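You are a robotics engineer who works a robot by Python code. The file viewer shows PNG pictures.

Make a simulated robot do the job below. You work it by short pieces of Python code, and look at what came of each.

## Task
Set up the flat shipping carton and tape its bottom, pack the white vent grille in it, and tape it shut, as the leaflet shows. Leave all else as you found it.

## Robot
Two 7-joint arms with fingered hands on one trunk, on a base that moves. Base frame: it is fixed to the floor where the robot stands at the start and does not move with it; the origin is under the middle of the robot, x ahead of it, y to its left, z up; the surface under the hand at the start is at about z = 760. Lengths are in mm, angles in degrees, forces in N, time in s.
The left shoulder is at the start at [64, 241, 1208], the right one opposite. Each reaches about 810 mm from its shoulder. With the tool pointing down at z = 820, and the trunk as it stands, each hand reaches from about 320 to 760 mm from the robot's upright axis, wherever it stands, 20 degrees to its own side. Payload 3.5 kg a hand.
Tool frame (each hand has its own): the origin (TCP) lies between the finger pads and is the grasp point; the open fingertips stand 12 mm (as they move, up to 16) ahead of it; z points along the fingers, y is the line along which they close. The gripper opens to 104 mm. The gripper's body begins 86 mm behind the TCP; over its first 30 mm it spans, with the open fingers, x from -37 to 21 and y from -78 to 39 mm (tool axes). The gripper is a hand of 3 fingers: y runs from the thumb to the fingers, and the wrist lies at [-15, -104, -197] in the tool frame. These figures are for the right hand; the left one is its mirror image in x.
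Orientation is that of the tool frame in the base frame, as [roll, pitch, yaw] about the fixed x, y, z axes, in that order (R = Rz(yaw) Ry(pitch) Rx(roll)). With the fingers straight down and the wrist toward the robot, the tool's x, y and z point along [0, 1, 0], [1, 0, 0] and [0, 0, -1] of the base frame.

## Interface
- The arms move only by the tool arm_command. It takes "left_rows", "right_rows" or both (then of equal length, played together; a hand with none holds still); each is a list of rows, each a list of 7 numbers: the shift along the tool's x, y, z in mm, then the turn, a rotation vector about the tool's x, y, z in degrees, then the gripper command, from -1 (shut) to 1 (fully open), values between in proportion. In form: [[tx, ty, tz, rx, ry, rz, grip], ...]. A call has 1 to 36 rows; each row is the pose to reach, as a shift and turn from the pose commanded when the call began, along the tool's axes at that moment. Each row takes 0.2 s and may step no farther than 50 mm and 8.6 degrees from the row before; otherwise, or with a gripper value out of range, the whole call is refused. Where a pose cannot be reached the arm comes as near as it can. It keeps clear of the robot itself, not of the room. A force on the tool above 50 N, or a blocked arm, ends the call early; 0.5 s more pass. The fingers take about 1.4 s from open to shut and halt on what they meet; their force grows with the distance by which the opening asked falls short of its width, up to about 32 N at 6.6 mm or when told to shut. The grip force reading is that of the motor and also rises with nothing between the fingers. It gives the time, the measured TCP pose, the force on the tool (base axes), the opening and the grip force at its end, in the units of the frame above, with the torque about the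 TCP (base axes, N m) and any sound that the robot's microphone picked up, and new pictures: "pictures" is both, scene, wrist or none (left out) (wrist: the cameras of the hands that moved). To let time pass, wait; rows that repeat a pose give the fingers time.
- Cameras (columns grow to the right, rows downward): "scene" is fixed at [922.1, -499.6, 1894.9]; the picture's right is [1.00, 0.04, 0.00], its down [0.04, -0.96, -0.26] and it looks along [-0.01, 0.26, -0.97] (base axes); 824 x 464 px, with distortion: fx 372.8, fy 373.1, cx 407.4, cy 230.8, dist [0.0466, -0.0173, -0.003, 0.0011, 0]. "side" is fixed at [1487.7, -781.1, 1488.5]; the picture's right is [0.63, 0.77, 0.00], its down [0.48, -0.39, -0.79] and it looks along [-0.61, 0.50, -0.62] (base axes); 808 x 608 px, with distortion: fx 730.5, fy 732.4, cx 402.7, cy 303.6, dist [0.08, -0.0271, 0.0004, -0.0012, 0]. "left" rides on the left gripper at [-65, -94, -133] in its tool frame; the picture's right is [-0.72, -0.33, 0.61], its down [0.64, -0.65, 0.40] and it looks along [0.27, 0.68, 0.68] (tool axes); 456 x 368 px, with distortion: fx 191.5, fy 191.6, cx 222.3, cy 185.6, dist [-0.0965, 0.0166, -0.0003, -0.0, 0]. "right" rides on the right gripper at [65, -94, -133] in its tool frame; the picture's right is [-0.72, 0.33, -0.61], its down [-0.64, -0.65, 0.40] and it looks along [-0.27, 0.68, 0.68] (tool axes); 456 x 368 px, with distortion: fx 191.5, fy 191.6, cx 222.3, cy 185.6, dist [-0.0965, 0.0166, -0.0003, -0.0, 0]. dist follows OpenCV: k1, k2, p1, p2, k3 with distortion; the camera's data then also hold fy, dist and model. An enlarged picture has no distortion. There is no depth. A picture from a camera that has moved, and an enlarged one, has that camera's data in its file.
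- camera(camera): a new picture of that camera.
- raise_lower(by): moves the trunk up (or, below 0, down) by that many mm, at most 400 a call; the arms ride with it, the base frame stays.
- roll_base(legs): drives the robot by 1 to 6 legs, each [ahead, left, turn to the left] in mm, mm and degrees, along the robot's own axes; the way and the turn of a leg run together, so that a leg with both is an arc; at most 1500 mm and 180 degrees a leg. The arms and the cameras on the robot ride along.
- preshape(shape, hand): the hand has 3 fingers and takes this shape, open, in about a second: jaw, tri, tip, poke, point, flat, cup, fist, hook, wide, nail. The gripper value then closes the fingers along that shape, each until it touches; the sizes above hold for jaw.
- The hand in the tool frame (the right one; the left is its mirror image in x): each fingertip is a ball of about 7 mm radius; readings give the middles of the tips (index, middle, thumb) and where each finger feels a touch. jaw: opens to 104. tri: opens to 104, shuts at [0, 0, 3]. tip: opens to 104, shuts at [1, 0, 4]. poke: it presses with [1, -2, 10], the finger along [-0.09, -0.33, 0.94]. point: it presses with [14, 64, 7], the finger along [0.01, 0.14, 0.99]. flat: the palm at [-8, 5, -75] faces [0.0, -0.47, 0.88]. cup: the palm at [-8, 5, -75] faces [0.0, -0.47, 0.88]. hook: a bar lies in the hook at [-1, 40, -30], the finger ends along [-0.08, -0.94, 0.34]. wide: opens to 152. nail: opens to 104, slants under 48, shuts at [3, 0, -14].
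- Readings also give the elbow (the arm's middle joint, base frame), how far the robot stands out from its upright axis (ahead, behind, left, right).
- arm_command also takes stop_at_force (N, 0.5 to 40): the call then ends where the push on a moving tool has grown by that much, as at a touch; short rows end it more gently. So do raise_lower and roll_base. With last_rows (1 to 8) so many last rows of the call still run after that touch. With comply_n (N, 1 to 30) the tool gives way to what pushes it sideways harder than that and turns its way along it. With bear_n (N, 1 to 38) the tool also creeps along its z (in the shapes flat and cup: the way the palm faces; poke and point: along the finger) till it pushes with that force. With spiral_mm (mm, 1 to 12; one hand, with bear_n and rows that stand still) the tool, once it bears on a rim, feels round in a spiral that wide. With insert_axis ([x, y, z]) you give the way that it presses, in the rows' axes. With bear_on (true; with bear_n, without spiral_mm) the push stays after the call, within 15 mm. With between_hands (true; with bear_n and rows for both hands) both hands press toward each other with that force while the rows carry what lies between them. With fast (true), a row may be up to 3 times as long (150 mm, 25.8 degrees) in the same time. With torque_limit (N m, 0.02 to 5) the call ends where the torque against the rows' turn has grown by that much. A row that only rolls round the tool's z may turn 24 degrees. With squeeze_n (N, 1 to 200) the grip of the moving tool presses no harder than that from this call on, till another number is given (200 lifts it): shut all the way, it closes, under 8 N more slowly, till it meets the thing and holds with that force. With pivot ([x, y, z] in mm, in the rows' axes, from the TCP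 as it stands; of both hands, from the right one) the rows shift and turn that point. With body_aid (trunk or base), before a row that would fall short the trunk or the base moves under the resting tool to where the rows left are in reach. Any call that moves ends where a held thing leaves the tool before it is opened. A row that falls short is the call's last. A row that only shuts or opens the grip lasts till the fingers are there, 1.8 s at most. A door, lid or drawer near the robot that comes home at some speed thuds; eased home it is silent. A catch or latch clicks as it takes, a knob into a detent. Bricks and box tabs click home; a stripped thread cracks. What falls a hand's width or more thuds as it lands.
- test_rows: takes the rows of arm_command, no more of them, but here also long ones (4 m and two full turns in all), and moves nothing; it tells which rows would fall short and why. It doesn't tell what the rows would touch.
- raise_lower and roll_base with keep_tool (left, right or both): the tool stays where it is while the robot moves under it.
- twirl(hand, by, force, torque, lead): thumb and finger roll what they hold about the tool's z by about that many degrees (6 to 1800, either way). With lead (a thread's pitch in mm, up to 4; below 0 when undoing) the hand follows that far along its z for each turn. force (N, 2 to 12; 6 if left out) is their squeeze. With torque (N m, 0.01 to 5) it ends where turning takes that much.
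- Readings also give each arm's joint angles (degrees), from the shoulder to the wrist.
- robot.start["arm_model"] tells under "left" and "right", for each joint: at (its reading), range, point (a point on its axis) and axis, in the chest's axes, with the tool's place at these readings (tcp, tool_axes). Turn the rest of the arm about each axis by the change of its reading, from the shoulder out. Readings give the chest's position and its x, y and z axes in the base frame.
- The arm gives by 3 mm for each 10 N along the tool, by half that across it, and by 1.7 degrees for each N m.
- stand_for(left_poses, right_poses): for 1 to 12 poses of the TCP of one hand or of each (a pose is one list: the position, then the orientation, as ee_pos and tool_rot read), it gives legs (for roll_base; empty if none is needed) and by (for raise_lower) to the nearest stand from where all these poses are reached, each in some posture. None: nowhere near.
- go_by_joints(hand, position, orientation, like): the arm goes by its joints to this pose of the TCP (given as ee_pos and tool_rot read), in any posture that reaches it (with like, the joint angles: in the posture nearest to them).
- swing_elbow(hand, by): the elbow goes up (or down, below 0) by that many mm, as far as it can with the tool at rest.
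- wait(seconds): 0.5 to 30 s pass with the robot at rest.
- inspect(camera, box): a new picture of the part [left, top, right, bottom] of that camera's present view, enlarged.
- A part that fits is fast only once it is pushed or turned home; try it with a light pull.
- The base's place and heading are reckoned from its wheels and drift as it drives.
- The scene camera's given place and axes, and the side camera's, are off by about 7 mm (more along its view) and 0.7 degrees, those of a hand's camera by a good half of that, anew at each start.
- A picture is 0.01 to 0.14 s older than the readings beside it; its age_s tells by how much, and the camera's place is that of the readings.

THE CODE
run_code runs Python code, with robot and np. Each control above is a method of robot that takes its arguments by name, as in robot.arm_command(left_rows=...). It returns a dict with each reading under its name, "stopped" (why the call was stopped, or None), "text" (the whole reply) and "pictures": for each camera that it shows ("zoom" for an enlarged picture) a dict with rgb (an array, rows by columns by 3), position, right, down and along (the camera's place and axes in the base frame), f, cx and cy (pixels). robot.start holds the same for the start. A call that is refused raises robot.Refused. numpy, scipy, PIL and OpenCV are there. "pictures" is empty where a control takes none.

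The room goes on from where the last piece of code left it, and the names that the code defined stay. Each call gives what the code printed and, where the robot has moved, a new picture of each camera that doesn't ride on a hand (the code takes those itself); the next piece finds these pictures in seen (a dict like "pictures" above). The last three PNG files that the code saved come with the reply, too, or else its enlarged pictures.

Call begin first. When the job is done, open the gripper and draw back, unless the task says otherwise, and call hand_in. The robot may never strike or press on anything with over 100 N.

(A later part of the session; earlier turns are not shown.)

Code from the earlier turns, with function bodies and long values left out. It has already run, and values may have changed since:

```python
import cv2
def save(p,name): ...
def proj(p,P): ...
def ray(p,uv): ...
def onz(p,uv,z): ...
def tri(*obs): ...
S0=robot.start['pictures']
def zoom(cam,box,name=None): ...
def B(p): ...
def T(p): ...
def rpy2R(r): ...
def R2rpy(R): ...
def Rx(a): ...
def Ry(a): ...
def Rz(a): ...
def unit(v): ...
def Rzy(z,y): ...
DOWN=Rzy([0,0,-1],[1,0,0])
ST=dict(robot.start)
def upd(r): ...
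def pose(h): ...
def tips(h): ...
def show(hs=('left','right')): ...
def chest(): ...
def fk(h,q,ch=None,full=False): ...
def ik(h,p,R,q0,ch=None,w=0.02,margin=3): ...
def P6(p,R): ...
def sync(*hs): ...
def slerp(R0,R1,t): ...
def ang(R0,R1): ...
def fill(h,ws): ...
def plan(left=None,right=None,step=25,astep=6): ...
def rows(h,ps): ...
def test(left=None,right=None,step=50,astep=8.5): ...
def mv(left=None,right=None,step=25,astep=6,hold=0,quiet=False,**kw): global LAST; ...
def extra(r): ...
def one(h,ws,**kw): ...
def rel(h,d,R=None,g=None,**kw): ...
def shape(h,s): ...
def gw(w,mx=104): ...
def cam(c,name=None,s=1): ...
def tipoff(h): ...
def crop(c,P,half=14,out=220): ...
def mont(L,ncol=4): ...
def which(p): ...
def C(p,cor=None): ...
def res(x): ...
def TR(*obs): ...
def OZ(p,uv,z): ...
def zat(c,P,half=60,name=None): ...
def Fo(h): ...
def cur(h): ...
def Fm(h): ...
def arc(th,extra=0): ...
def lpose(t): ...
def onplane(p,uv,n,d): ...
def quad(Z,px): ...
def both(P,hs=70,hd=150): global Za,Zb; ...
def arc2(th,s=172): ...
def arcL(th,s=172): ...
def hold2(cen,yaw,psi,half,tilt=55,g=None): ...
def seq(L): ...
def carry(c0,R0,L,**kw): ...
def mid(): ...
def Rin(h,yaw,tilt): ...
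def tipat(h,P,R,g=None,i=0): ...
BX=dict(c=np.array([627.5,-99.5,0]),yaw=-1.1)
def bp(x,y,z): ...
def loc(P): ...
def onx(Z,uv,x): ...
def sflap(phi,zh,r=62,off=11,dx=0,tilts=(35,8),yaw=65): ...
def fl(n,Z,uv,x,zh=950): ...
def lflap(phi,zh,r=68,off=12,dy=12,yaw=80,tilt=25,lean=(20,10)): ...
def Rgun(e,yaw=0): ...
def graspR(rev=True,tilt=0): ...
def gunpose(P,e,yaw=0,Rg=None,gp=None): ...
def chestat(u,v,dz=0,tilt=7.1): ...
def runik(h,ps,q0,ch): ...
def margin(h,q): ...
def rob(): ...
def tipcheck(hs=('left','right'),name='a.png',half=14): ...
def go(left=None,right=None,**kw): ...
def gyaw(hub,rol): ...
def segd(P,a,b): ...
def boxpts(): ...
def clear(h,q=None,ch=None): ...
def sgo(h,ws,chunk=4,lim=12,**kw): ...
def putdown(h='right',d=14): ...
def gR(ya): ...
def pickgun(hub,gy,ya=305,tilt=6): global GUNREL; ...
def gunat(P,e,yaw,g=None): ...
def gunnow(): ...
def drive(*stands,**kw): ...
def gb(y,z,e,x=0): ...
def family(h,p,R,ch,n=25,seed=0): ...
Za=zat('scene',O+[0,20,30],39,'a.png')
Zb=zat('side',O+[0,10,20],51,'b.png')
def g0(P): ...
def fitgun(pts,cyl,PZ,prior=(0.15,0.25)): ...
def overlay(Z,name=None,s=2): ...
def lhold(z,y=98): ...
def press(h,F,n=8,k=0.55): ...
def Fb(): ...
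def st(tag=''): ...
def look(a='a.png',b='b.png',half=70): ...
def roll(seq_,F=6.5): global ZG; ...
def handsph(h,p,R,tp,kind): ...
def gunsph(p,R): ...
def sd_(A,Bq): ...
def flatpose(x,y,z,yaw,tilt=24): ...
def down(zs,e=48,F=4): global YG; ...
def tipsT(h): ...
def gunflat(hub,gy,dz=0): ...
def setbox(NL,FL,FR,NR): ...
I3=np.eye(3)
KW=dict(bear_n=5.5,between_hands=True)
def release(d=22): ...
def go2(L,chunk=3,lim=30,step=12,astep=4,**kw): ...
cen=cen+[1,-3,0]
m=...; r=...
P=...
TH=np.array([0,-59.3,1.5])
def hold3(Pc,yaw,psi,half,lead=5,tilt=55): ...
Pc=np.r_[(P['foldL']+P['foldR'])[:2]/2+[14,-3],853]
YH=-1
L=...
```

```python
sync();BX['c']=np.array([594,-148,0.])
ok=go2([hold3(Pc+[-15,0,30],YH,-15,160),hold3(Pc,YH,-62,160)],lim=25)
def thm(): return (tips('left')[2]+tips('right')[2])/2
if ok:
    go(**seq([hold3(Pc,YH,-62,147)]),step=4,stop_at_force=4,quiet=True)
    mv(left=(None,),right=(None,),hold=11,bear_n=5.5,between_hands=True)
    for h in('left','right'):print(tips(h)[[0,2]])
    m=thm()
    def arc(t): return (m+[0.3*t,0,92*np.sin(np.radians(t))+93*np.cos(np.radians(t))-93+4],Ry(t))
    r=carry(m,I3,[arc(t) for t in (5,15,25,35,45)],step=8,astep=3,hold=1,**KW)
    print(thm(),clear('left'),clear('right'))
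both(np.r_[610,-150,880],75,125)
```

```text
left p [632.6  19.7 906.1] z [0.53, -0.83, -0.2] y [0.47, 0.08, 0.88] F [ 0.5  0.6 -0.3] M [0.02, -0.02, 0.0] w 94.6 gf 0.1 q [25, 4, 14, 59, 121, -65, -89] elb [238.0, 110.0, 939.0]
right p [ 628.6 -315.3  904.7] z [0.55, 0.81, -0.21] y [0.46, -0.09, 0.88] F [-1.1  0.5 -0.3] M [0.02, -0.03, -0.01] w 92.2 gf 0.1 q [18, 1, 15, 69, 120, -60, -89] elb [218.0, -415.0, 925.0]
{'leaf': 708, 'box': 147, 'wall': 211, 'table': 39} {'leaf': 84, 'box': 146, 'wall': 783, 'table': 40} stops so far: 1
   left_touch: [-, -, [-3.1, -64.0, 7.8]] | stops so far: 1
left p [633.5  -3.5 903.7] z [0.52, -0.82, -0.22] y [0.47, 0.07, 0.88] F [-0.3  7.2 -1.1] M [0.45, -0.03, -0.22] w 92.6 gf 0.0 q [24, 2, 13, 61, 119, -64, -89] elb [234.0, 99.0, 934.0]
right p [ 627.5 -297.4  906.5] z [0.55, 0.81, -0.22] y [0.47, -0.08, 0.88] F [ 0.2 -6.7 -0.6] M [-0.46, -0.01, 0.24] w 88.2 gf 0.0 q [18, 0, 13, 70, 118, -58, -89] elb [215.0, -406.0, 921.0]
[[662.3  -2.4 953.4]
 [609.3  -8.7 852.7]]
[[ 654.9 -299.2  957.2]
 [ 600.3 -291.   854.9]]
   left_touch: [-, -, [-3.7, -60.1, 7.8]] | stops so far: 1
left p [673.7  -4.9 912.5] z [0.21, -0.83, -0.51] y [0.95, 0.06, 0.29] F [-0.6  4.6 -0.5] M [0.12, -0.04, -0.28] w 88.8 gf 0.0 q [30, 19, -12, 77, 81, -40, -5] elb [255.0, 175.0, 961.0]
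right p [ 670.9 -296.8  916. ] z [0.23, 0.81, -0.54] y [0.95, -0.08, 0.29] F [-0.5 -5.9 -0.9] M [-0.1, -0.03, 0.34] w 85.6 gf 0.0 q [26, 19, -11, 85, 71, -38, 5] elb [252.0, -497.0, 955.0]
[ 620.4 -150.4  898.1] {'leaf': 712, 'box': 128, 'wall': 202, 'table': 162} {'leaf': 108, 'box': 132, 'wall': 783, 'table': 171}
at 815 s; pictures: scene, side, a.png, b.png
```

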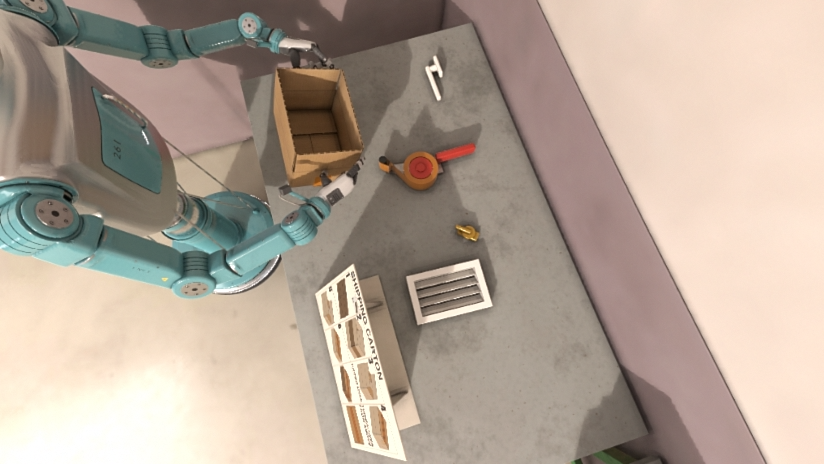

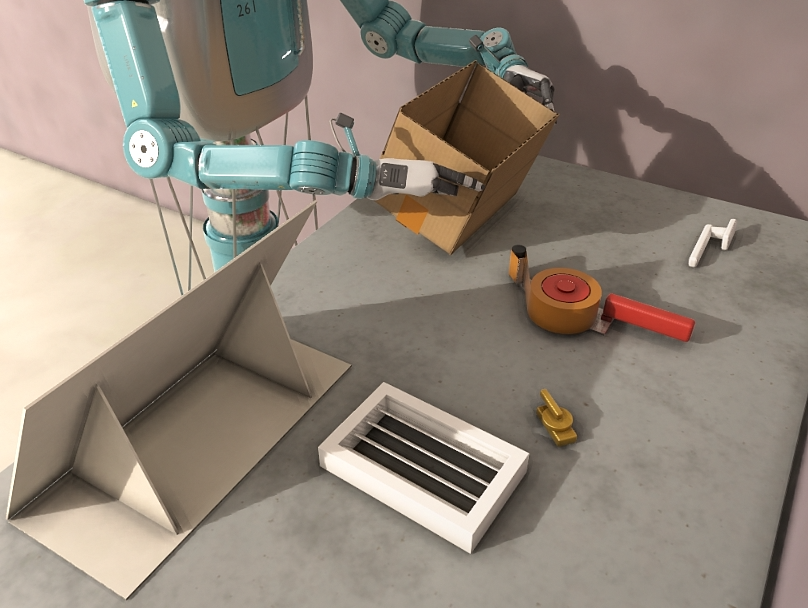

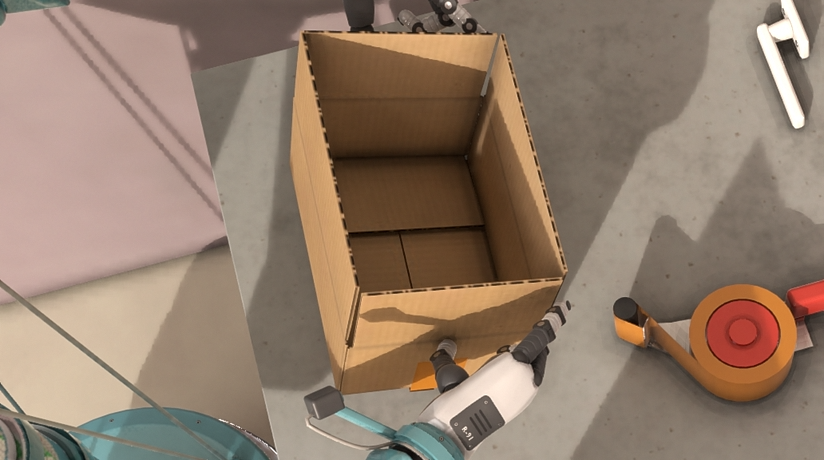

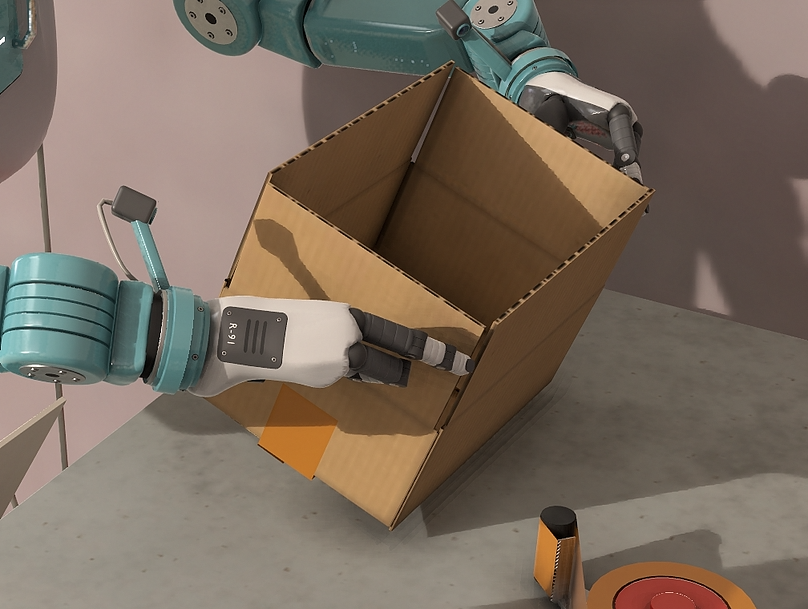

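```python
m=thm();r=carry(m,I3,[(m+[10,0,0],Ry(-15)),(m+[18,0,-14],Ry(-20))],step=5,astep=2.5,hold=2,**KW)
print(thm(),clear('left'),clear('right'))
both(np.r_[620,-150,880],75,125)
```

```text
left_touch: [-, -, [-2.8, -59.4, 7.3]] | stops so far: 1
left p [685.3  -4.5 915.1] z [0.38, -0.83, -0.42] y [0.8, 0.06, 0.6] F [ 0.   5.9 -1.2] M [0.2, -0.08, -0.26] w 88.8 gf 0.1 q [29, 10, -1, 68, 101, -43, -48] elb [256.0, 136.0, 949.0]
right p [ 681.1 -296.3  918.9] z [0.4, 0.81, -0.43] y [0.8, -0.08, 0.6] F [-0.4 -5.5 -1. ] M [-0.25, -0.04, 0.26] w 85.7 gf 0.0 q [24, 11, -2, 77, 98, -36, -42] elb [247.0, -456.0, 938.0]
[ 640.  -149.8  884.2] {'leaf': 710, 'box': 127, 'wall': 232, 'table': 116} {'leaf': 101, 'box': 129, 'wall': 783, 'table': 122}
at 822 s; pictures: scene, side, a.png, b.png
```

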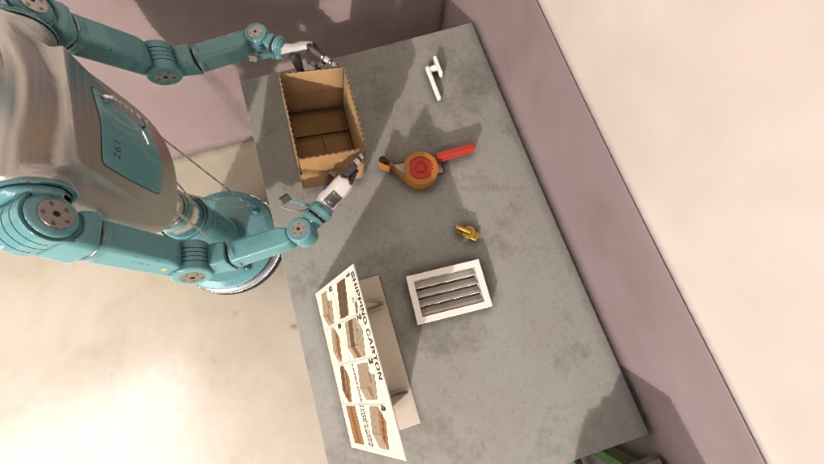

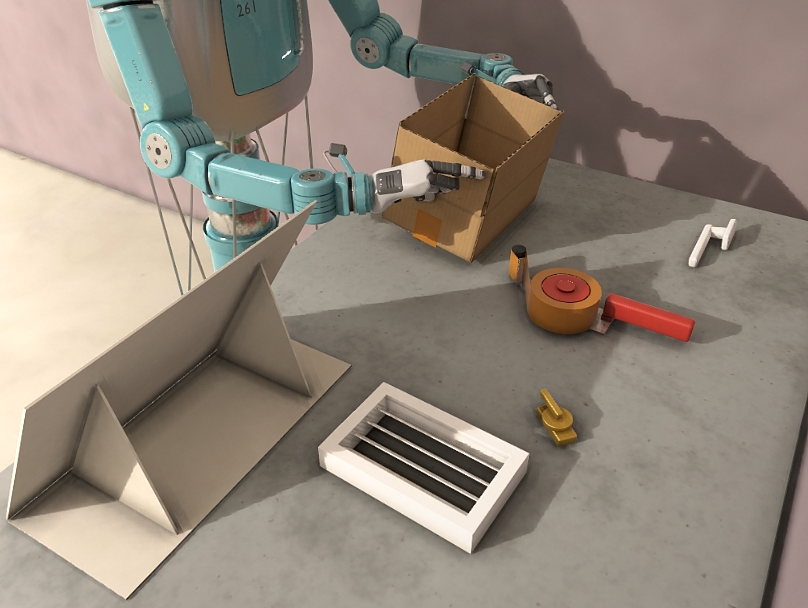

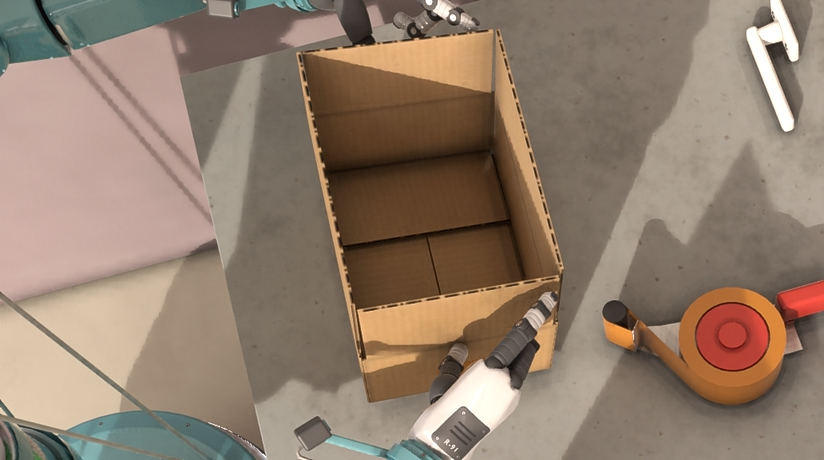

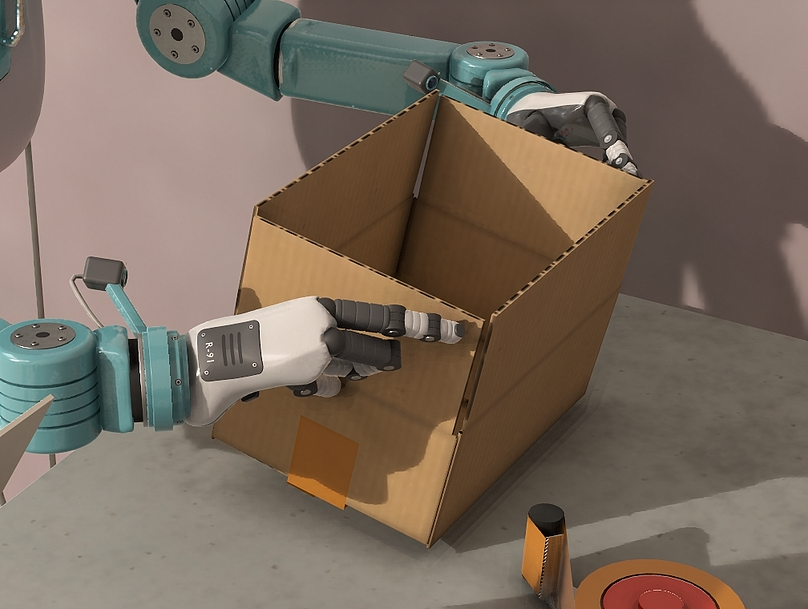

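```python
m=thm();r=carry(m,I3,[(np.r_[m[:2],867],Ry(-3)),(np.r_[m[0]-8,m[1],860],Ry(-5)),(np.r_[m[0]-14,m[1],853],Ry(-7))],step=3,astep=2,hold=2,**KW)
print(thm(),clear('left'),clear('right'))
both(np.r_[620,-150,880],75,125)
```

```text
left_touch: [-, -, [-5.4, -57.3, 9.1]] | stops so far: 1
left p [667.   -2.9 889.6] z [0.43, -0.83, -0.36] y [0.72, 0.07, 0.69] F [1.3 5.8 2.6] M [0.24, 0.08, -0.27] w 88.2 gf 0.0 q [27, 6, 6, 62, 109, -50, -66] elb [247.0, 117.0, 940.0]
right p [ 661.2 -297.6  894.1] z [0.45, 0.81, -0.38] y [0.72, -0.08, 0.69] F [-0.1 -5.6  3.1] M [-0.21, 0.06, 0.2] w 84.7 gf 0.0 q [21, 6, 5, 72, 107, -43, -63] elb [231.0, -432.0, 933.0]
[ 626.6 -150.4  854.7] {'leaf': 711, 'box': 128, 'wall': 230, 'table': 73} {'leaf': 97, 'box': 131, 'wall': 783, 'table': 78}
at 830 s; pictures: scene, side, a.png, b.png
```

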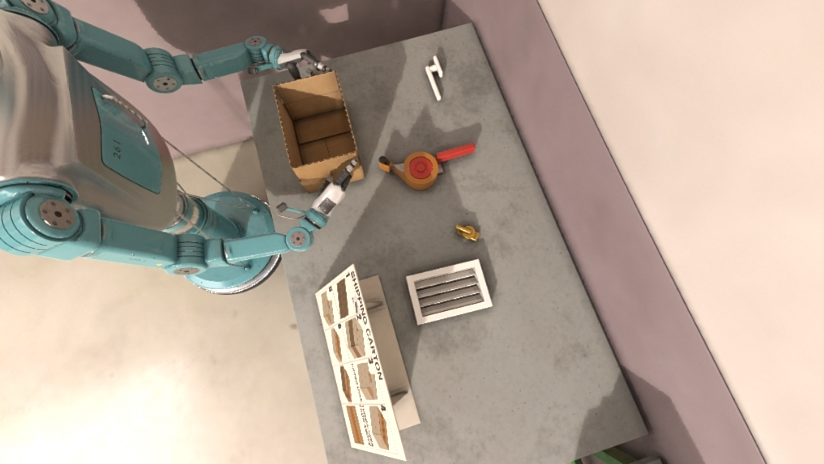

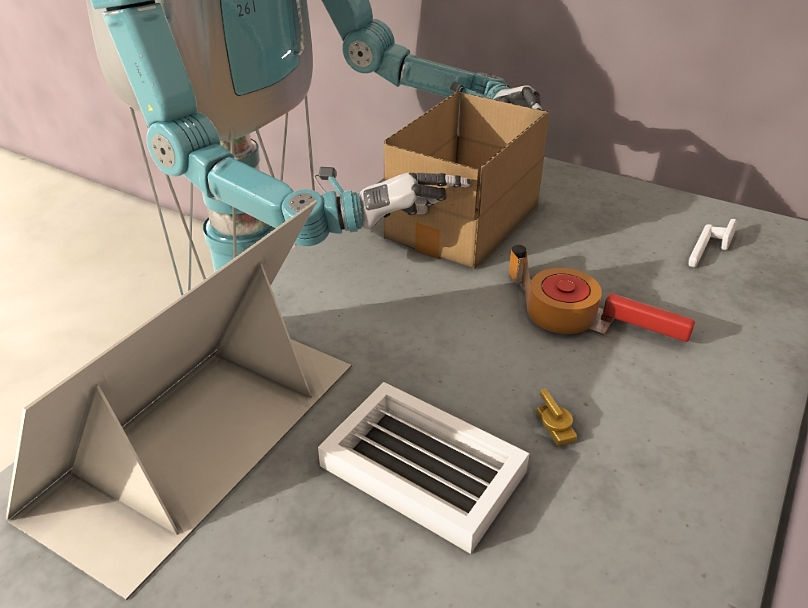

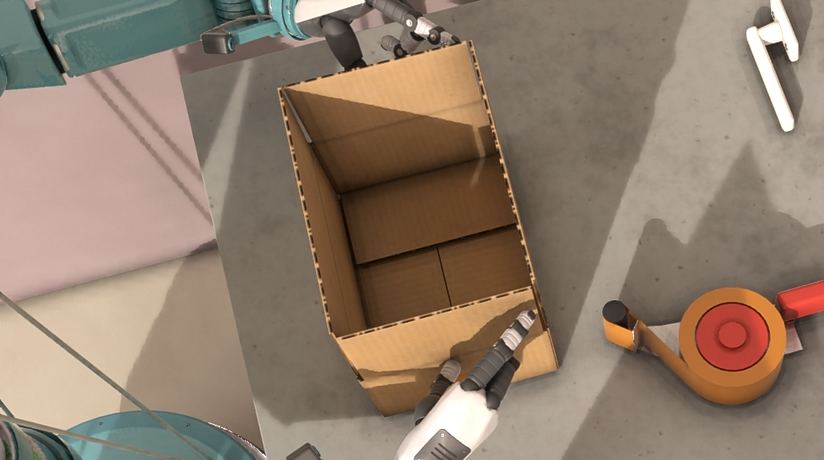

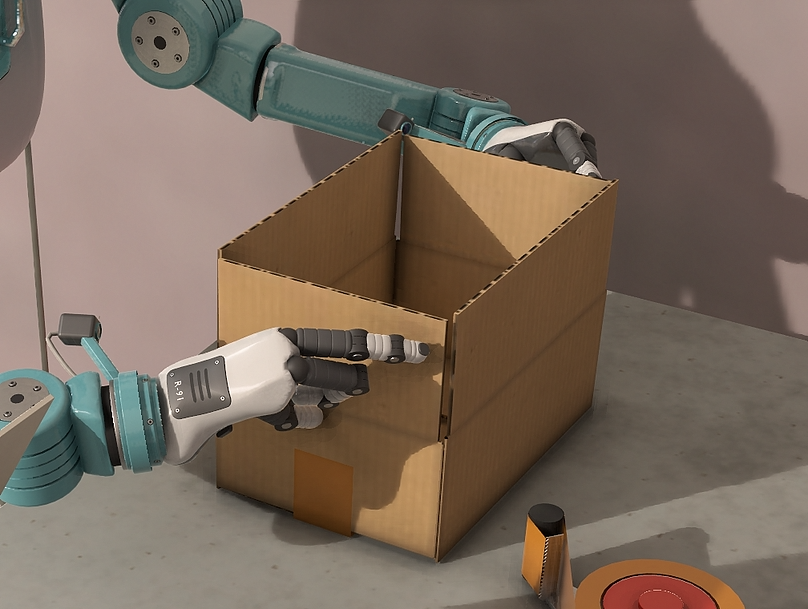

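```python
release(24)
sync();BX['c']=np.array([626,-150,0.]);BX['top']=958;BX['hx']=93
Pc=np.array([626,-150,853.])
go2([hold3(Pc+[-10,0,80],YH,-30,172),hold3(Pc+[-20,0,200],YH,-15,172)],step=20,astep=5)
GC=np.array([864,-703,790.])
both(GC,45,100)
```

```text
stops so far: 1
left p [665.3  18.2 888.8] z [0.43, -0.83, -0.36] y [0.72, 0.07, 0.69] F [-0.5 -0.  -0.3] M [0.01, -0.03, -0.01] w 95.9 gf 0.0 q [28, 8, 8, 60, 110, -53, -67] elb [250.0, 128.0, 944.0]
right p [ 662.  -318.6  892.1] z [0.46, 0.81, -0.37] y [0.72, -0.09, 0.69] F [ 0.9  0.7 -0.1] M [0.02, -0.02, 0.0] w 91.9 gf 0.1 q [21, 9, 4, 71, 112, -44, -65] elb [231.0, -447.0, 934.0]
left p [ 667.4   28.  1069.7] z [0.2, -0.82, -0.54] y [0.96, 0.07, 0.26] F [ 0.1 -0.1  0.4] M [-0.04, 0.04, 0.02] w 95.9 gf 0.0 q [41, 33, -14, 96, 71, -51, 30] elb [283.0, 241.0, 1017.0]
right p [ 658.8 -328.5 1068.4] z [0.23, 0.81, -0.54] y [0.96, -0.1, 0.26] F [-0.4 -0.3 -0.7] M [-0.03, -0.01, -0.01] w 91.9 gf 0.0 q [37, 39, -18, 104, 64, -45, 44] elb [278.0, -584.0, 1023.0]
{'leaf': 754, 'box': 224, 'wall': 136, 'table': 328} {'leaf': 150, 'box': 222, 'wall': 783, 'table': 327} stops so far: 1
at 842 s; pictures: scene, side, a.png, b.png
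```

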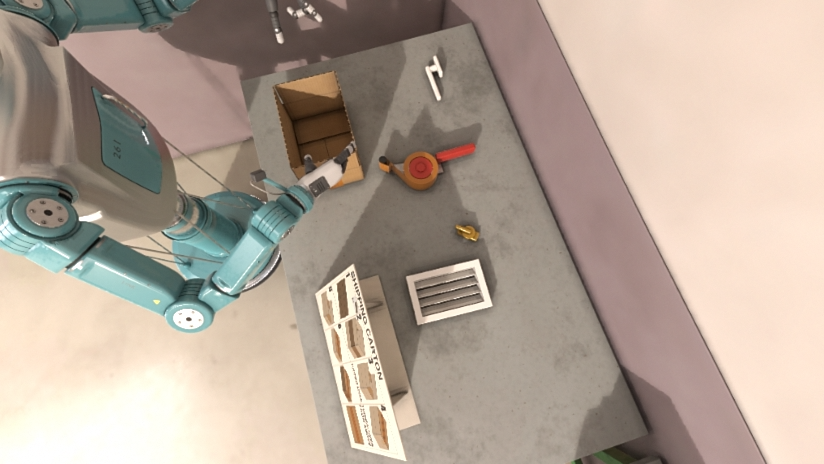

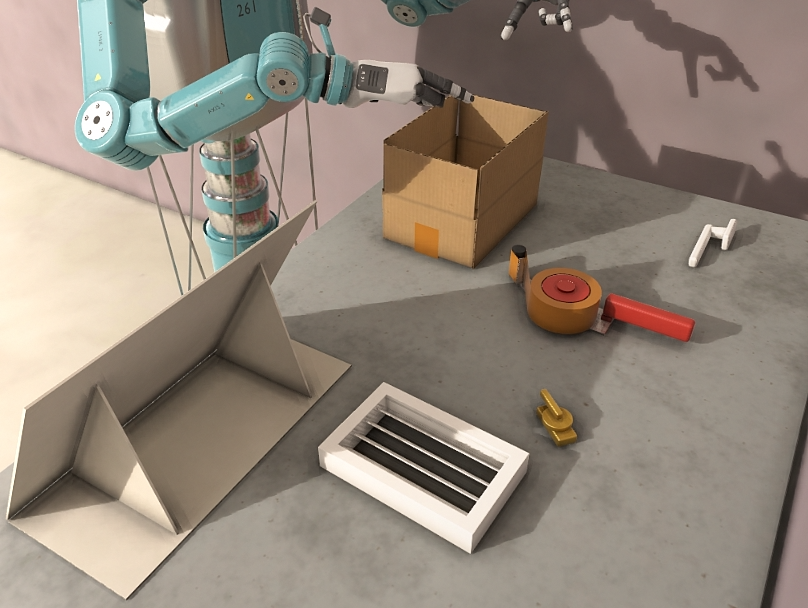

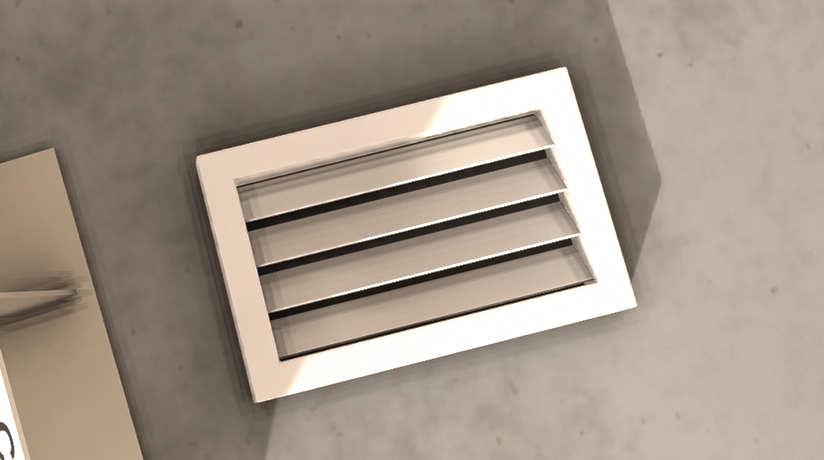

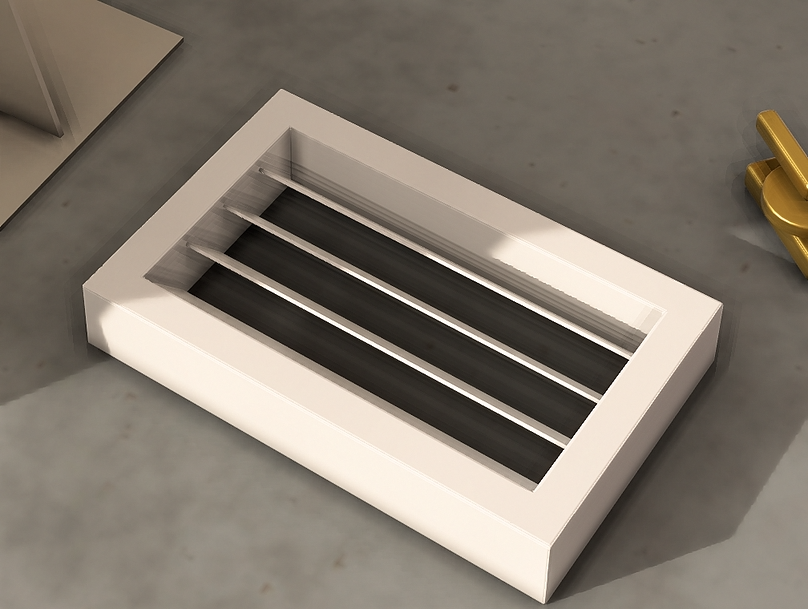

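```python
G={n:TR((Za,a),(Zb,b)) for n,a,b in [('NL',(196,156),(282,89)),('FL',(567,67),(722,303)),('FR',(637,305),(550,547)),('NR',(254,402),(83,288))]}
print(G);G={k:v[0] for k,v in G.items()}
GC=sum(G.values())/4;ex=(G['FL']+G['FR']-G['NL']-G['NR'])/2;ey=(G['NL']+G['FL']-G['NR']-G['FR'])/2
GY=np.degrees(np.arctan2(ex[1],ex[0]));print(GC,np.linalg.norm(ex),np.linalg.norm(ey),GY,np.degrees(np.arctan2(-ey[0],ey[1])))
def rf(p,R):
    (x,y),hd=rob();return (np.array([x,y,0])+Rz(hd)@np.array(p,float),Rz(hd)@R)
ok=sgo('right',[rf((520,-200,1230),Rin('right',15,60))],step=25,chunk=2,lim=40)
print([ (k,v) for k,v in ST.items() if 'stand' in k or 'out' in k])
```

```text
{'NL': (array([ 757.6, -628. ,  796.2]), [0.3, 0.3]), 'FL': (array([ 977. , -640.6,  798.2]), [0.3, 0.3]), 'FR': (array([ 969.6, -779.1,  798.2]), [0.1, 0.1]), 'NR': (array([ 749.6, -767.4,  794.9]), [0.6, 0.6])}
[ 863.4 -703.7  796.9] 220.04720637131473 139.14564037639332 -3.1642516341070617 -3.191012144723153
right p [ 585.2 -349.3 1231.4] z [0.83, 0.25, -0.5] y [0.48, 0.14, 0.87] F [0.6 0.4 0.5] M [-0.02, -0.02, -0.02] w 91.9 gf 0.1 q [41, 46, -16, 141, 16, -59, 43] elb [277.0, -609.0, 1052.0]
  clear {'leaf': 263, 'box': 304, 'wall': 783, 'table': 431} stops so far: 1
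[('stands out', [676.0, 240.0, 472.0, 525.0]), ("left joints allow a turn about the tool's z of", [90.0, -140.0]), ("right joints allow a turn about the tool's z of", [100.0, -40.0]), ('right hand out of reach, approached as far as the arm can', 'row 8 (row 8: joint 4 at its end (1 is at the shoulder); short by 11.0 mm and 3.0 degrees)')]
at 852 s; pictures: scene, side
```

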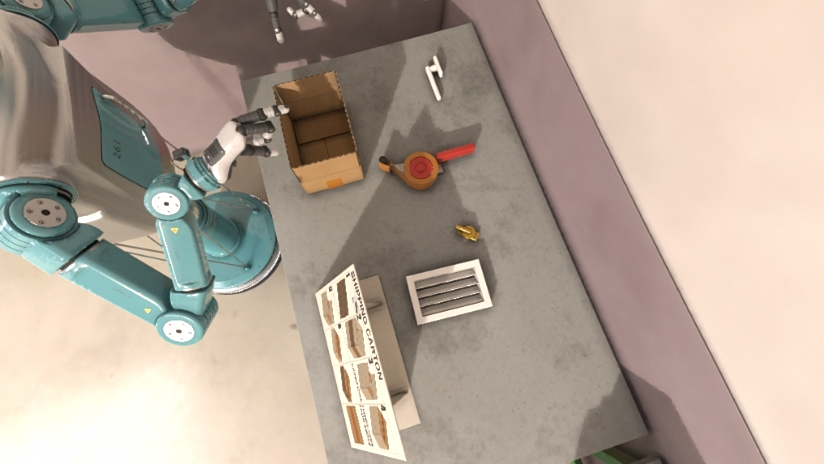

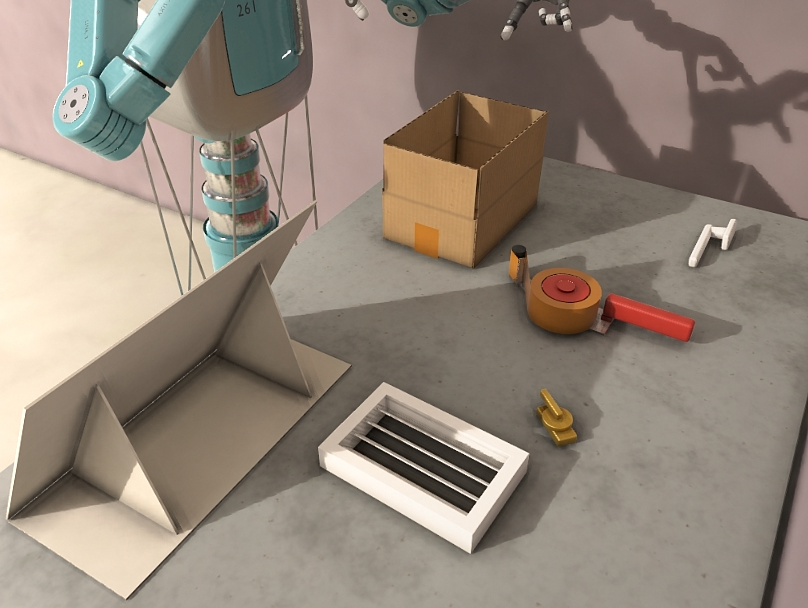

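```python
drive((60,-420,1.5))
shape('left','wide')
print(ST['left_fingertips'])
RG=Rz(GY-90)@Ry(6)@DOWN
stand=np.array([184,-505.]);hd=-45
pr=Rz(-hd)@np.r_[GC[:2]-stand,1090]+[-30,0,0];Rr=Rz(-hd)@RG
print(pr);print(test(left=[rf(pr,Rr)]))
```

```text
stops so far: 1 (array([  60.6, -422.4]), 1.1000000000000014)
left p [ 665.4 -234.5 1070.5] z [0.2, -0.82, -0.54] y [0.96, 0.07, 0.26] F [ 0.6 -0.   0.3] M [-0.01, 0.01, -0.02] w 95.9 gf 0.0 q [41, 33, -14, 96, 71, -51, 30] elb [279.0, -19.0, 1016.0]
right p [ 581.1 -611.8 1230.7] z [0.83, 0.24, -0.5] y [0.48, 0.14, 0.87] F [ 0.3  0.2 -0.2] M [-0.01, 0.01, 0.01] w 91.9 gf 0.0 q [41, 46, -16, 141, 16, -59, 43] elb [274.0, -869.0, 1049.0]
{'leaf': 501, 'box': 122, 'wall': 396, 'table': 328} {'leaf': 268, 'box': 470, 'wall': 1042, 'table': 430}
[[-6.6, 81.4, -12.2], [11.4, 77.4, -9.4], [1.4, -83.3, -14.2]]
[ 591.   339.9 1090. ]
every row is in reach
left fingertips at the last pose, as now bent (base frame): [[705.0, 100.0, 1095.0], [713.0, 116.0, 1094.0], [561.0, 183.0, 1113.0]]
at 858 s; pictures: scene, side
```

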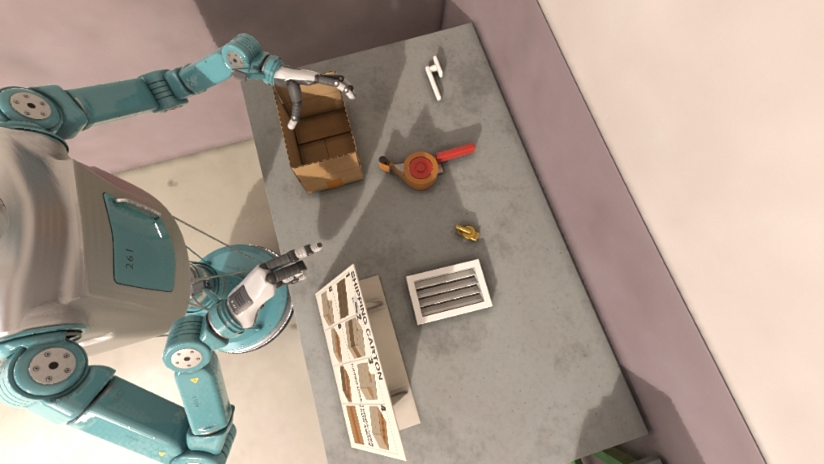

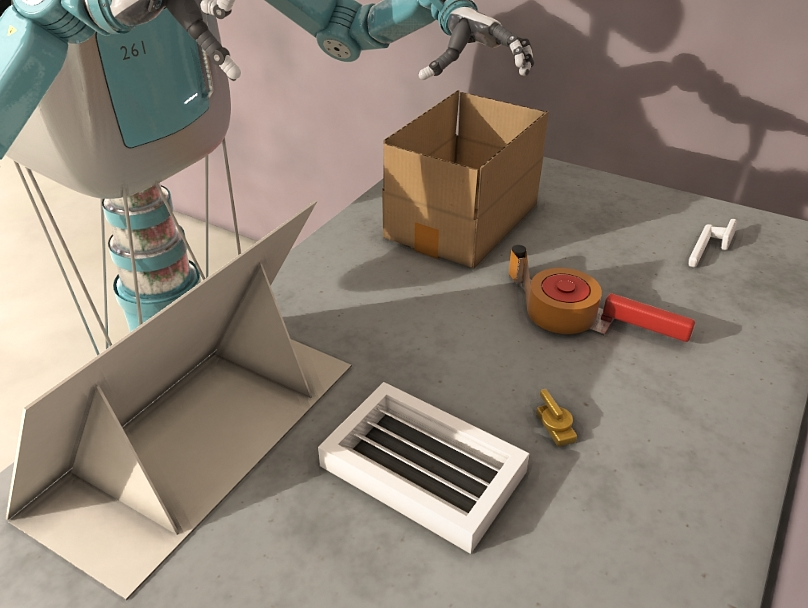

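```python
ok=sgo('left',[rf(pr,Rr)],step=25,astep=6,chunk=2,lim=40)
if ok: drive((60.6,-422.4,-45),(180,-502,-45))
TW=np.array([0,-1.5,-12.5])
PG=np.r_[GC[:2],781]-RG@TW;print(PG)
print(test(left=[(PG+[0,0,150],RG),(PG,RG)]))
```

```text
left p [ 645.7  -71.8 1090.2] z [-0.07, 0.08, -0.99] y [0.67, -0.73, -0.11] F [ 0.3 -0.   0. ] M [-0.01, 0.0, 0.0] w 151.9 gf 0.1 q [81, 40, -36, 63, 75, -96, -34] elb [354.0, 8.0, 1170.0]
  clear {'leaf': 609, 'box': 218, 'wall': 373, 'table': 347} stops so far: 1
stops so far: 1 (array([ 183.8, -492.2]), -42.599999999999994)
left p [ 847.9 -648.  1089.2] z [-0.0, 0.11, -0.99] y [-0.02, -0.99, -0.11] F [ 0.5 -1.  -0.2] M [0.0, 0.0, 0.0] w 151.9 gf 0.0 q [81, 40, -36, 63, 75, -96, -34] elb [686.0, -391.0, 1166.0]
right p [ 430.4 -993.4 1230.6] z [0.77, -0.4, -0.5] y [0.44, -0.23, 0.87] F [ 1.1 -0.2  0.3] M [0.01, -0.01, 0.02] w 91.9 gf 0.0 q [41, 46, -16, 141, 16, -59, 43] elb [25.0, -967.0, 1052.0]
{'leaf': 193, 'box': 174, 'wall': 742, 'table': 347} {'leaf': 418, 'box': 635, 'wall': 1096, 'table': 999}
[ 863.4 -703.9  768.4]
left hand would fall short: row 6, 7 (row 6: the arm is stretched; short by 25.0 mm and 0.0 degrees; the last pose is in reach with the trunk moved by -150.0 mm; with body_aid the robot looks for a place from which the rows are in reach)
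left fingertips at the last pose, as now bent (base frame): [[1066.0, -463.0, 774.0], [1082.0, -459.0, 773.0], [1025.0, -302.0, 793.0]]
at 874 s; pictures: scene, side
```

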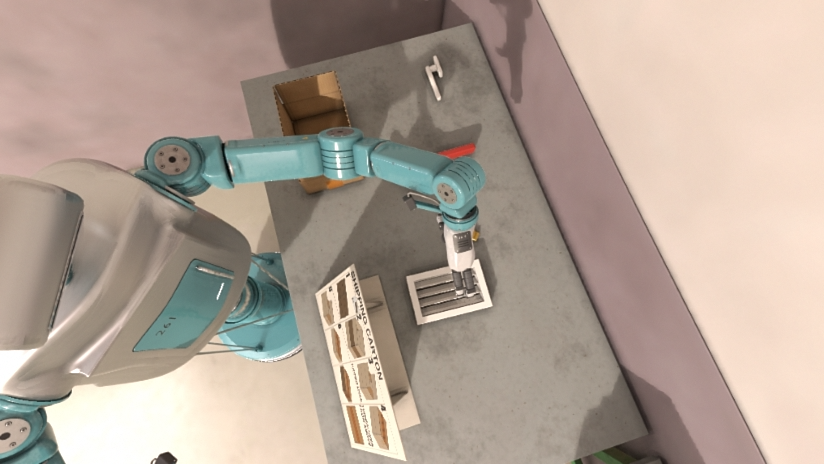

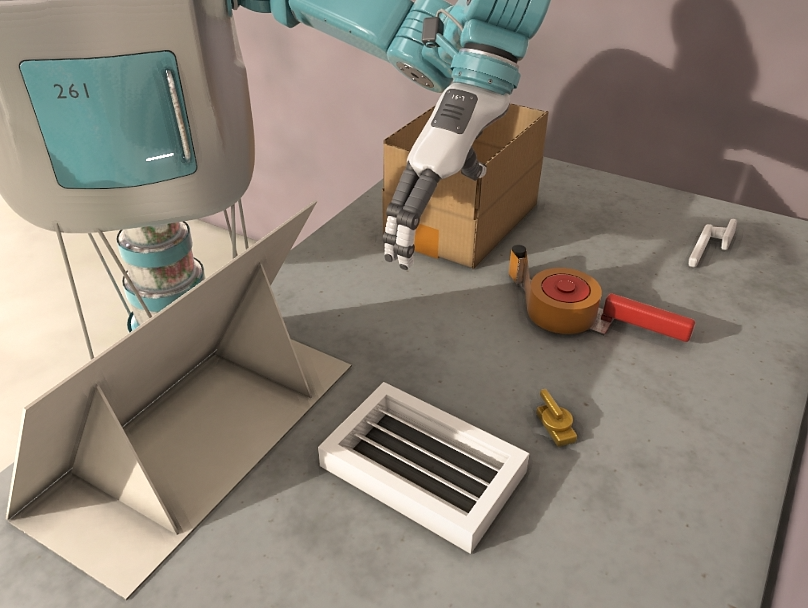

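```python
r=upd(robot.roll_base(legs=[[8,-8,0],[0,0,-10]],keep_tool='left'));sync();print(extra(r),rob())
r=upd(robot.raise_lower(by=-50));sync();print(extra(r),clear('left'),clear('right'));show('left')
print(test(left=[(PG+[0,0,150],RG),(PG,RG)]))
```

```text
stops so far: 1 (array([ 180.7, -509.4]), -52.8)
stops so far: 1 {'leaf': 160, 'box': 108, 'wall': 771, 'table': 267} {'leaf': 456, 'box': 636, 'wall': 1094, 'table': 999}
left p [ 847.4 -650.7 1041.2] z [-0.0, 0.1, -1.0] y [-0.02, -0.99, -0.1] F [1.1 0.6 0.5] M [0.02, 0.02, -0.02] w 151.9 gf 0.0 q [64, 58, -16, 82, 79, -100, -28] elb [711.0, -392.0, 1088.0]
every row is in reach
left fingertips at the last pose, as now bent (base frame): [[1064.0, -463.0, 772.0], [1080.0, -459.0, 771.0], [1024.0, -302.0, 791.0]]
at 881 s; pictures: scene, side
```

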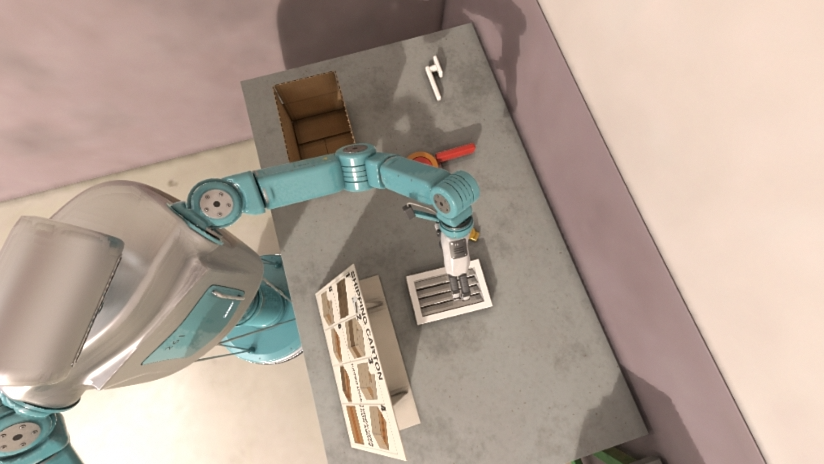

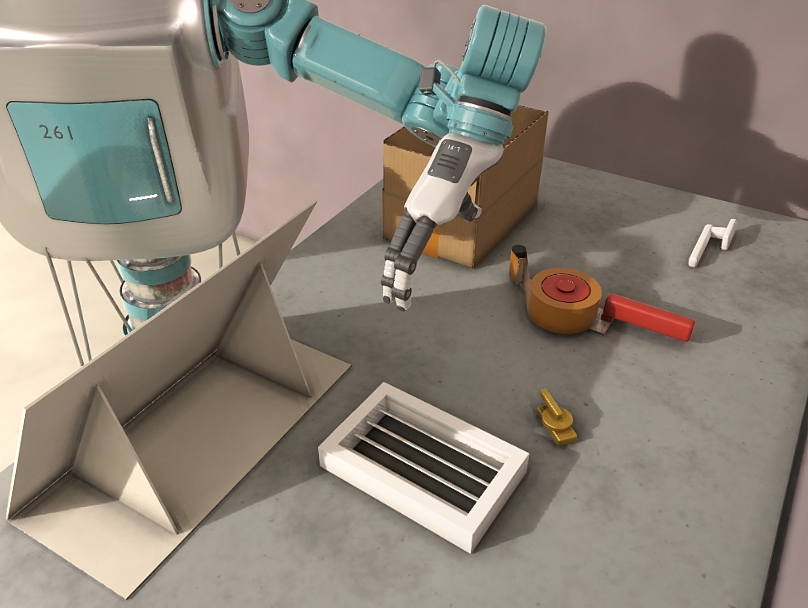

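```python
RG=Rz(GY-90)@Ry(5)@DOWN
PG=np.r_[GC[:2],781]-RG@TW
ok=sgo('left',[(PG+[0,0,170],RG),(PG+[0,0,42],RG)],step=15,astep=4,chunk=2,lim=25)
both(GC+[0,0,20],40,90)
def mark(Z,Ps,name,s=1):
    im=cv2.resize(Z['rgb'],None,fx=s,fy=s,interpolation=cv2.INTER_CUBIC)
    for u in proj(C(Z),np.array(Ps))*s: cv2.circle(im,(int(round(u[0])),int(round(u[1]))),2,(0,255,0),-1)
    save(im,name)
mark(Za,tips('left'),'a.png');mark(Zb,tips('left'),'b.png');print(tips('left'))
mark(cam('left'),list(G.values()),'c.png',2)
```

```text
left p [ 862.4 -704.8  809.5] z [0.0, 0.09, -1.0] y [-0.05, -0.99, -0.09] F [-0.4  0.4 -0.2] M [0.01, 0.01, -0.01] w 151.9 gf 0.1 q [48, 44, -20, 63, 70, -74, -48] elb [678.0, -431.0, 1004.0]
  clear {'leaf': 109, 'box': 91, 'wall': 804, 'table': 185} stops so far: 1
[[ 851.8 -788.7  815.5]
 [ 868.5 -788.7  815.4]
 [ 867.4 -622.9  832.7]]
at 898 s; pictures: scene, side, a.png, b.png, c.png
```

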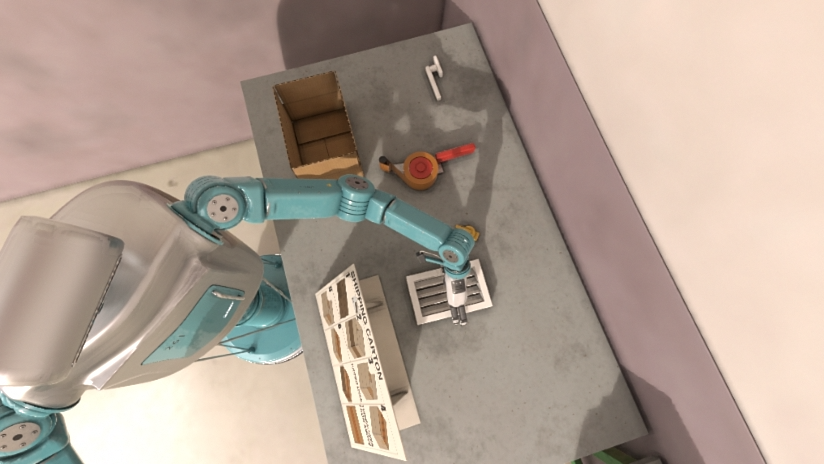

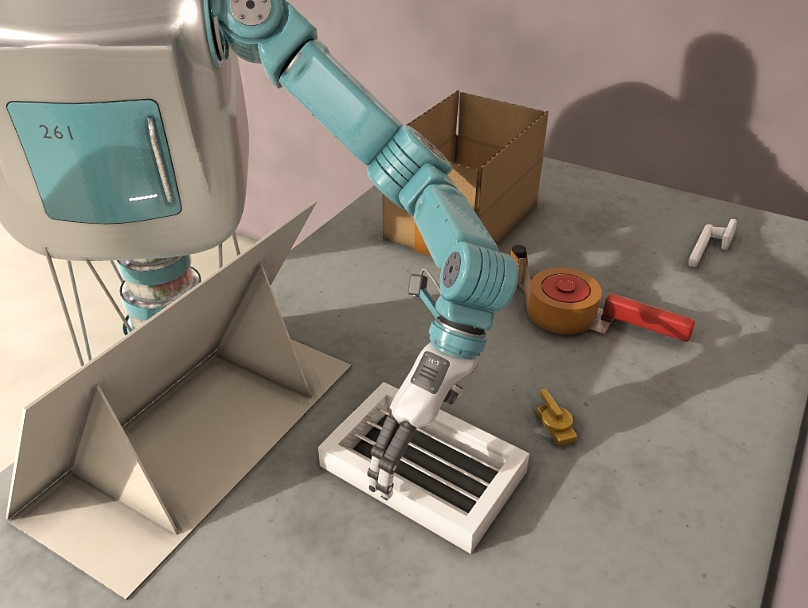

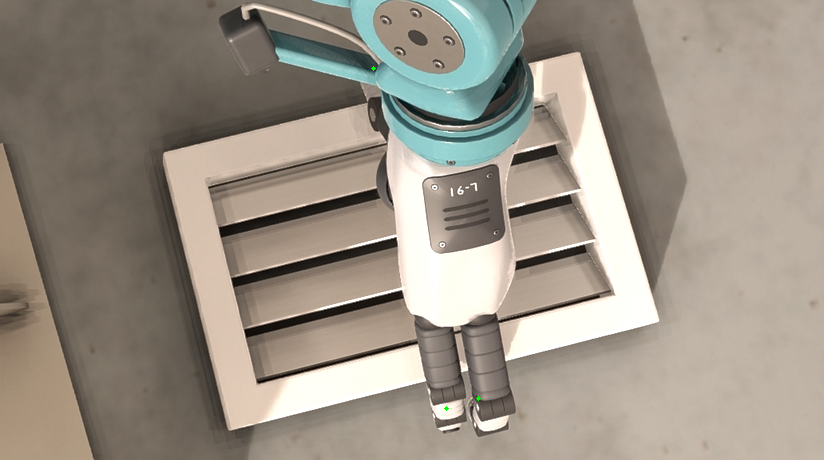

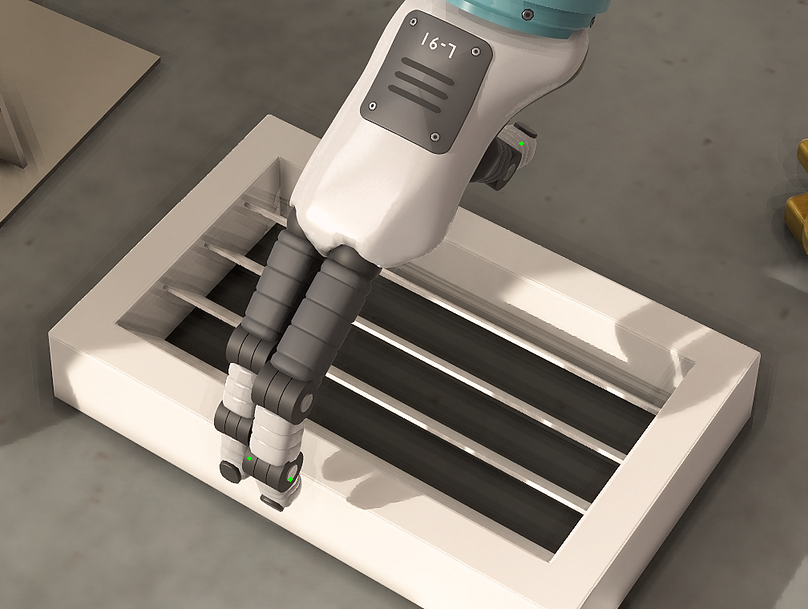

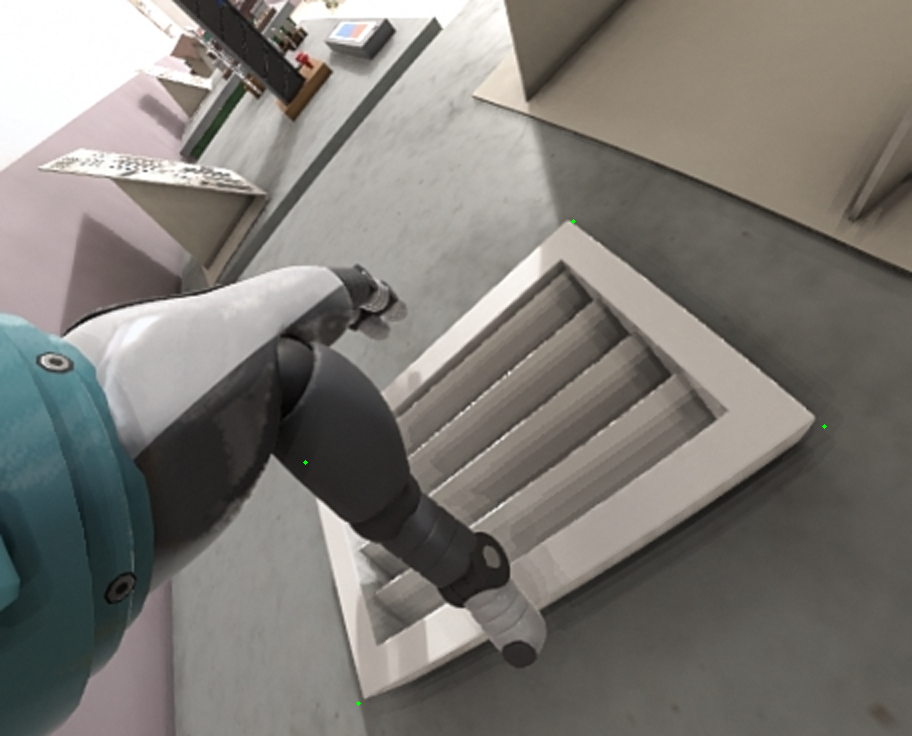

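```python
tp=tips('left');L=[]
for c,P_,half in(('scene',tp[:2].mean(0),10),('side',tp[:2].mean(0),20),('side',tp[2],20)):
    z=zat(c,P_,40 if c=='scene' else 52);q=proj(C(z),tp);m=proj(C(z),P_)[0];k=z['f']/S0[c]['f'];hh=half*k;out=400
    M=np.array([[out/(2*hh),0,out/2-m[0]*out/(2*hh)],[0,out/(2*hh),out/2-m[1]*out/(2*hh)]])
    im=cv2.warpAffine(z['rgb'],M,(out,out),flags=cv2.INTER_CUBIC);rad=7*z['f']/((P_-C(z)['position'])@C(z)['along'])*M[0,0]
    for u in q: cv2.circle(im,tuple(int(round(t)) for t in u*M[0,0]+M[:,2]),int(round(rad)),(0,255,0),1)
    L.append(im);print(rad/7,'px/mm')
save(np.hstack(L),'a.png')
Z=zoom('left',[150,90,430,350]);mark(Z,list(tp)+list(G.values()),'b.png',2)
```

```text
7.172980565608065 px/mm
8.729501489456368 px/mm
7.813697486254857 px/mm
at 903 s; pictures: a.png, b.png
```

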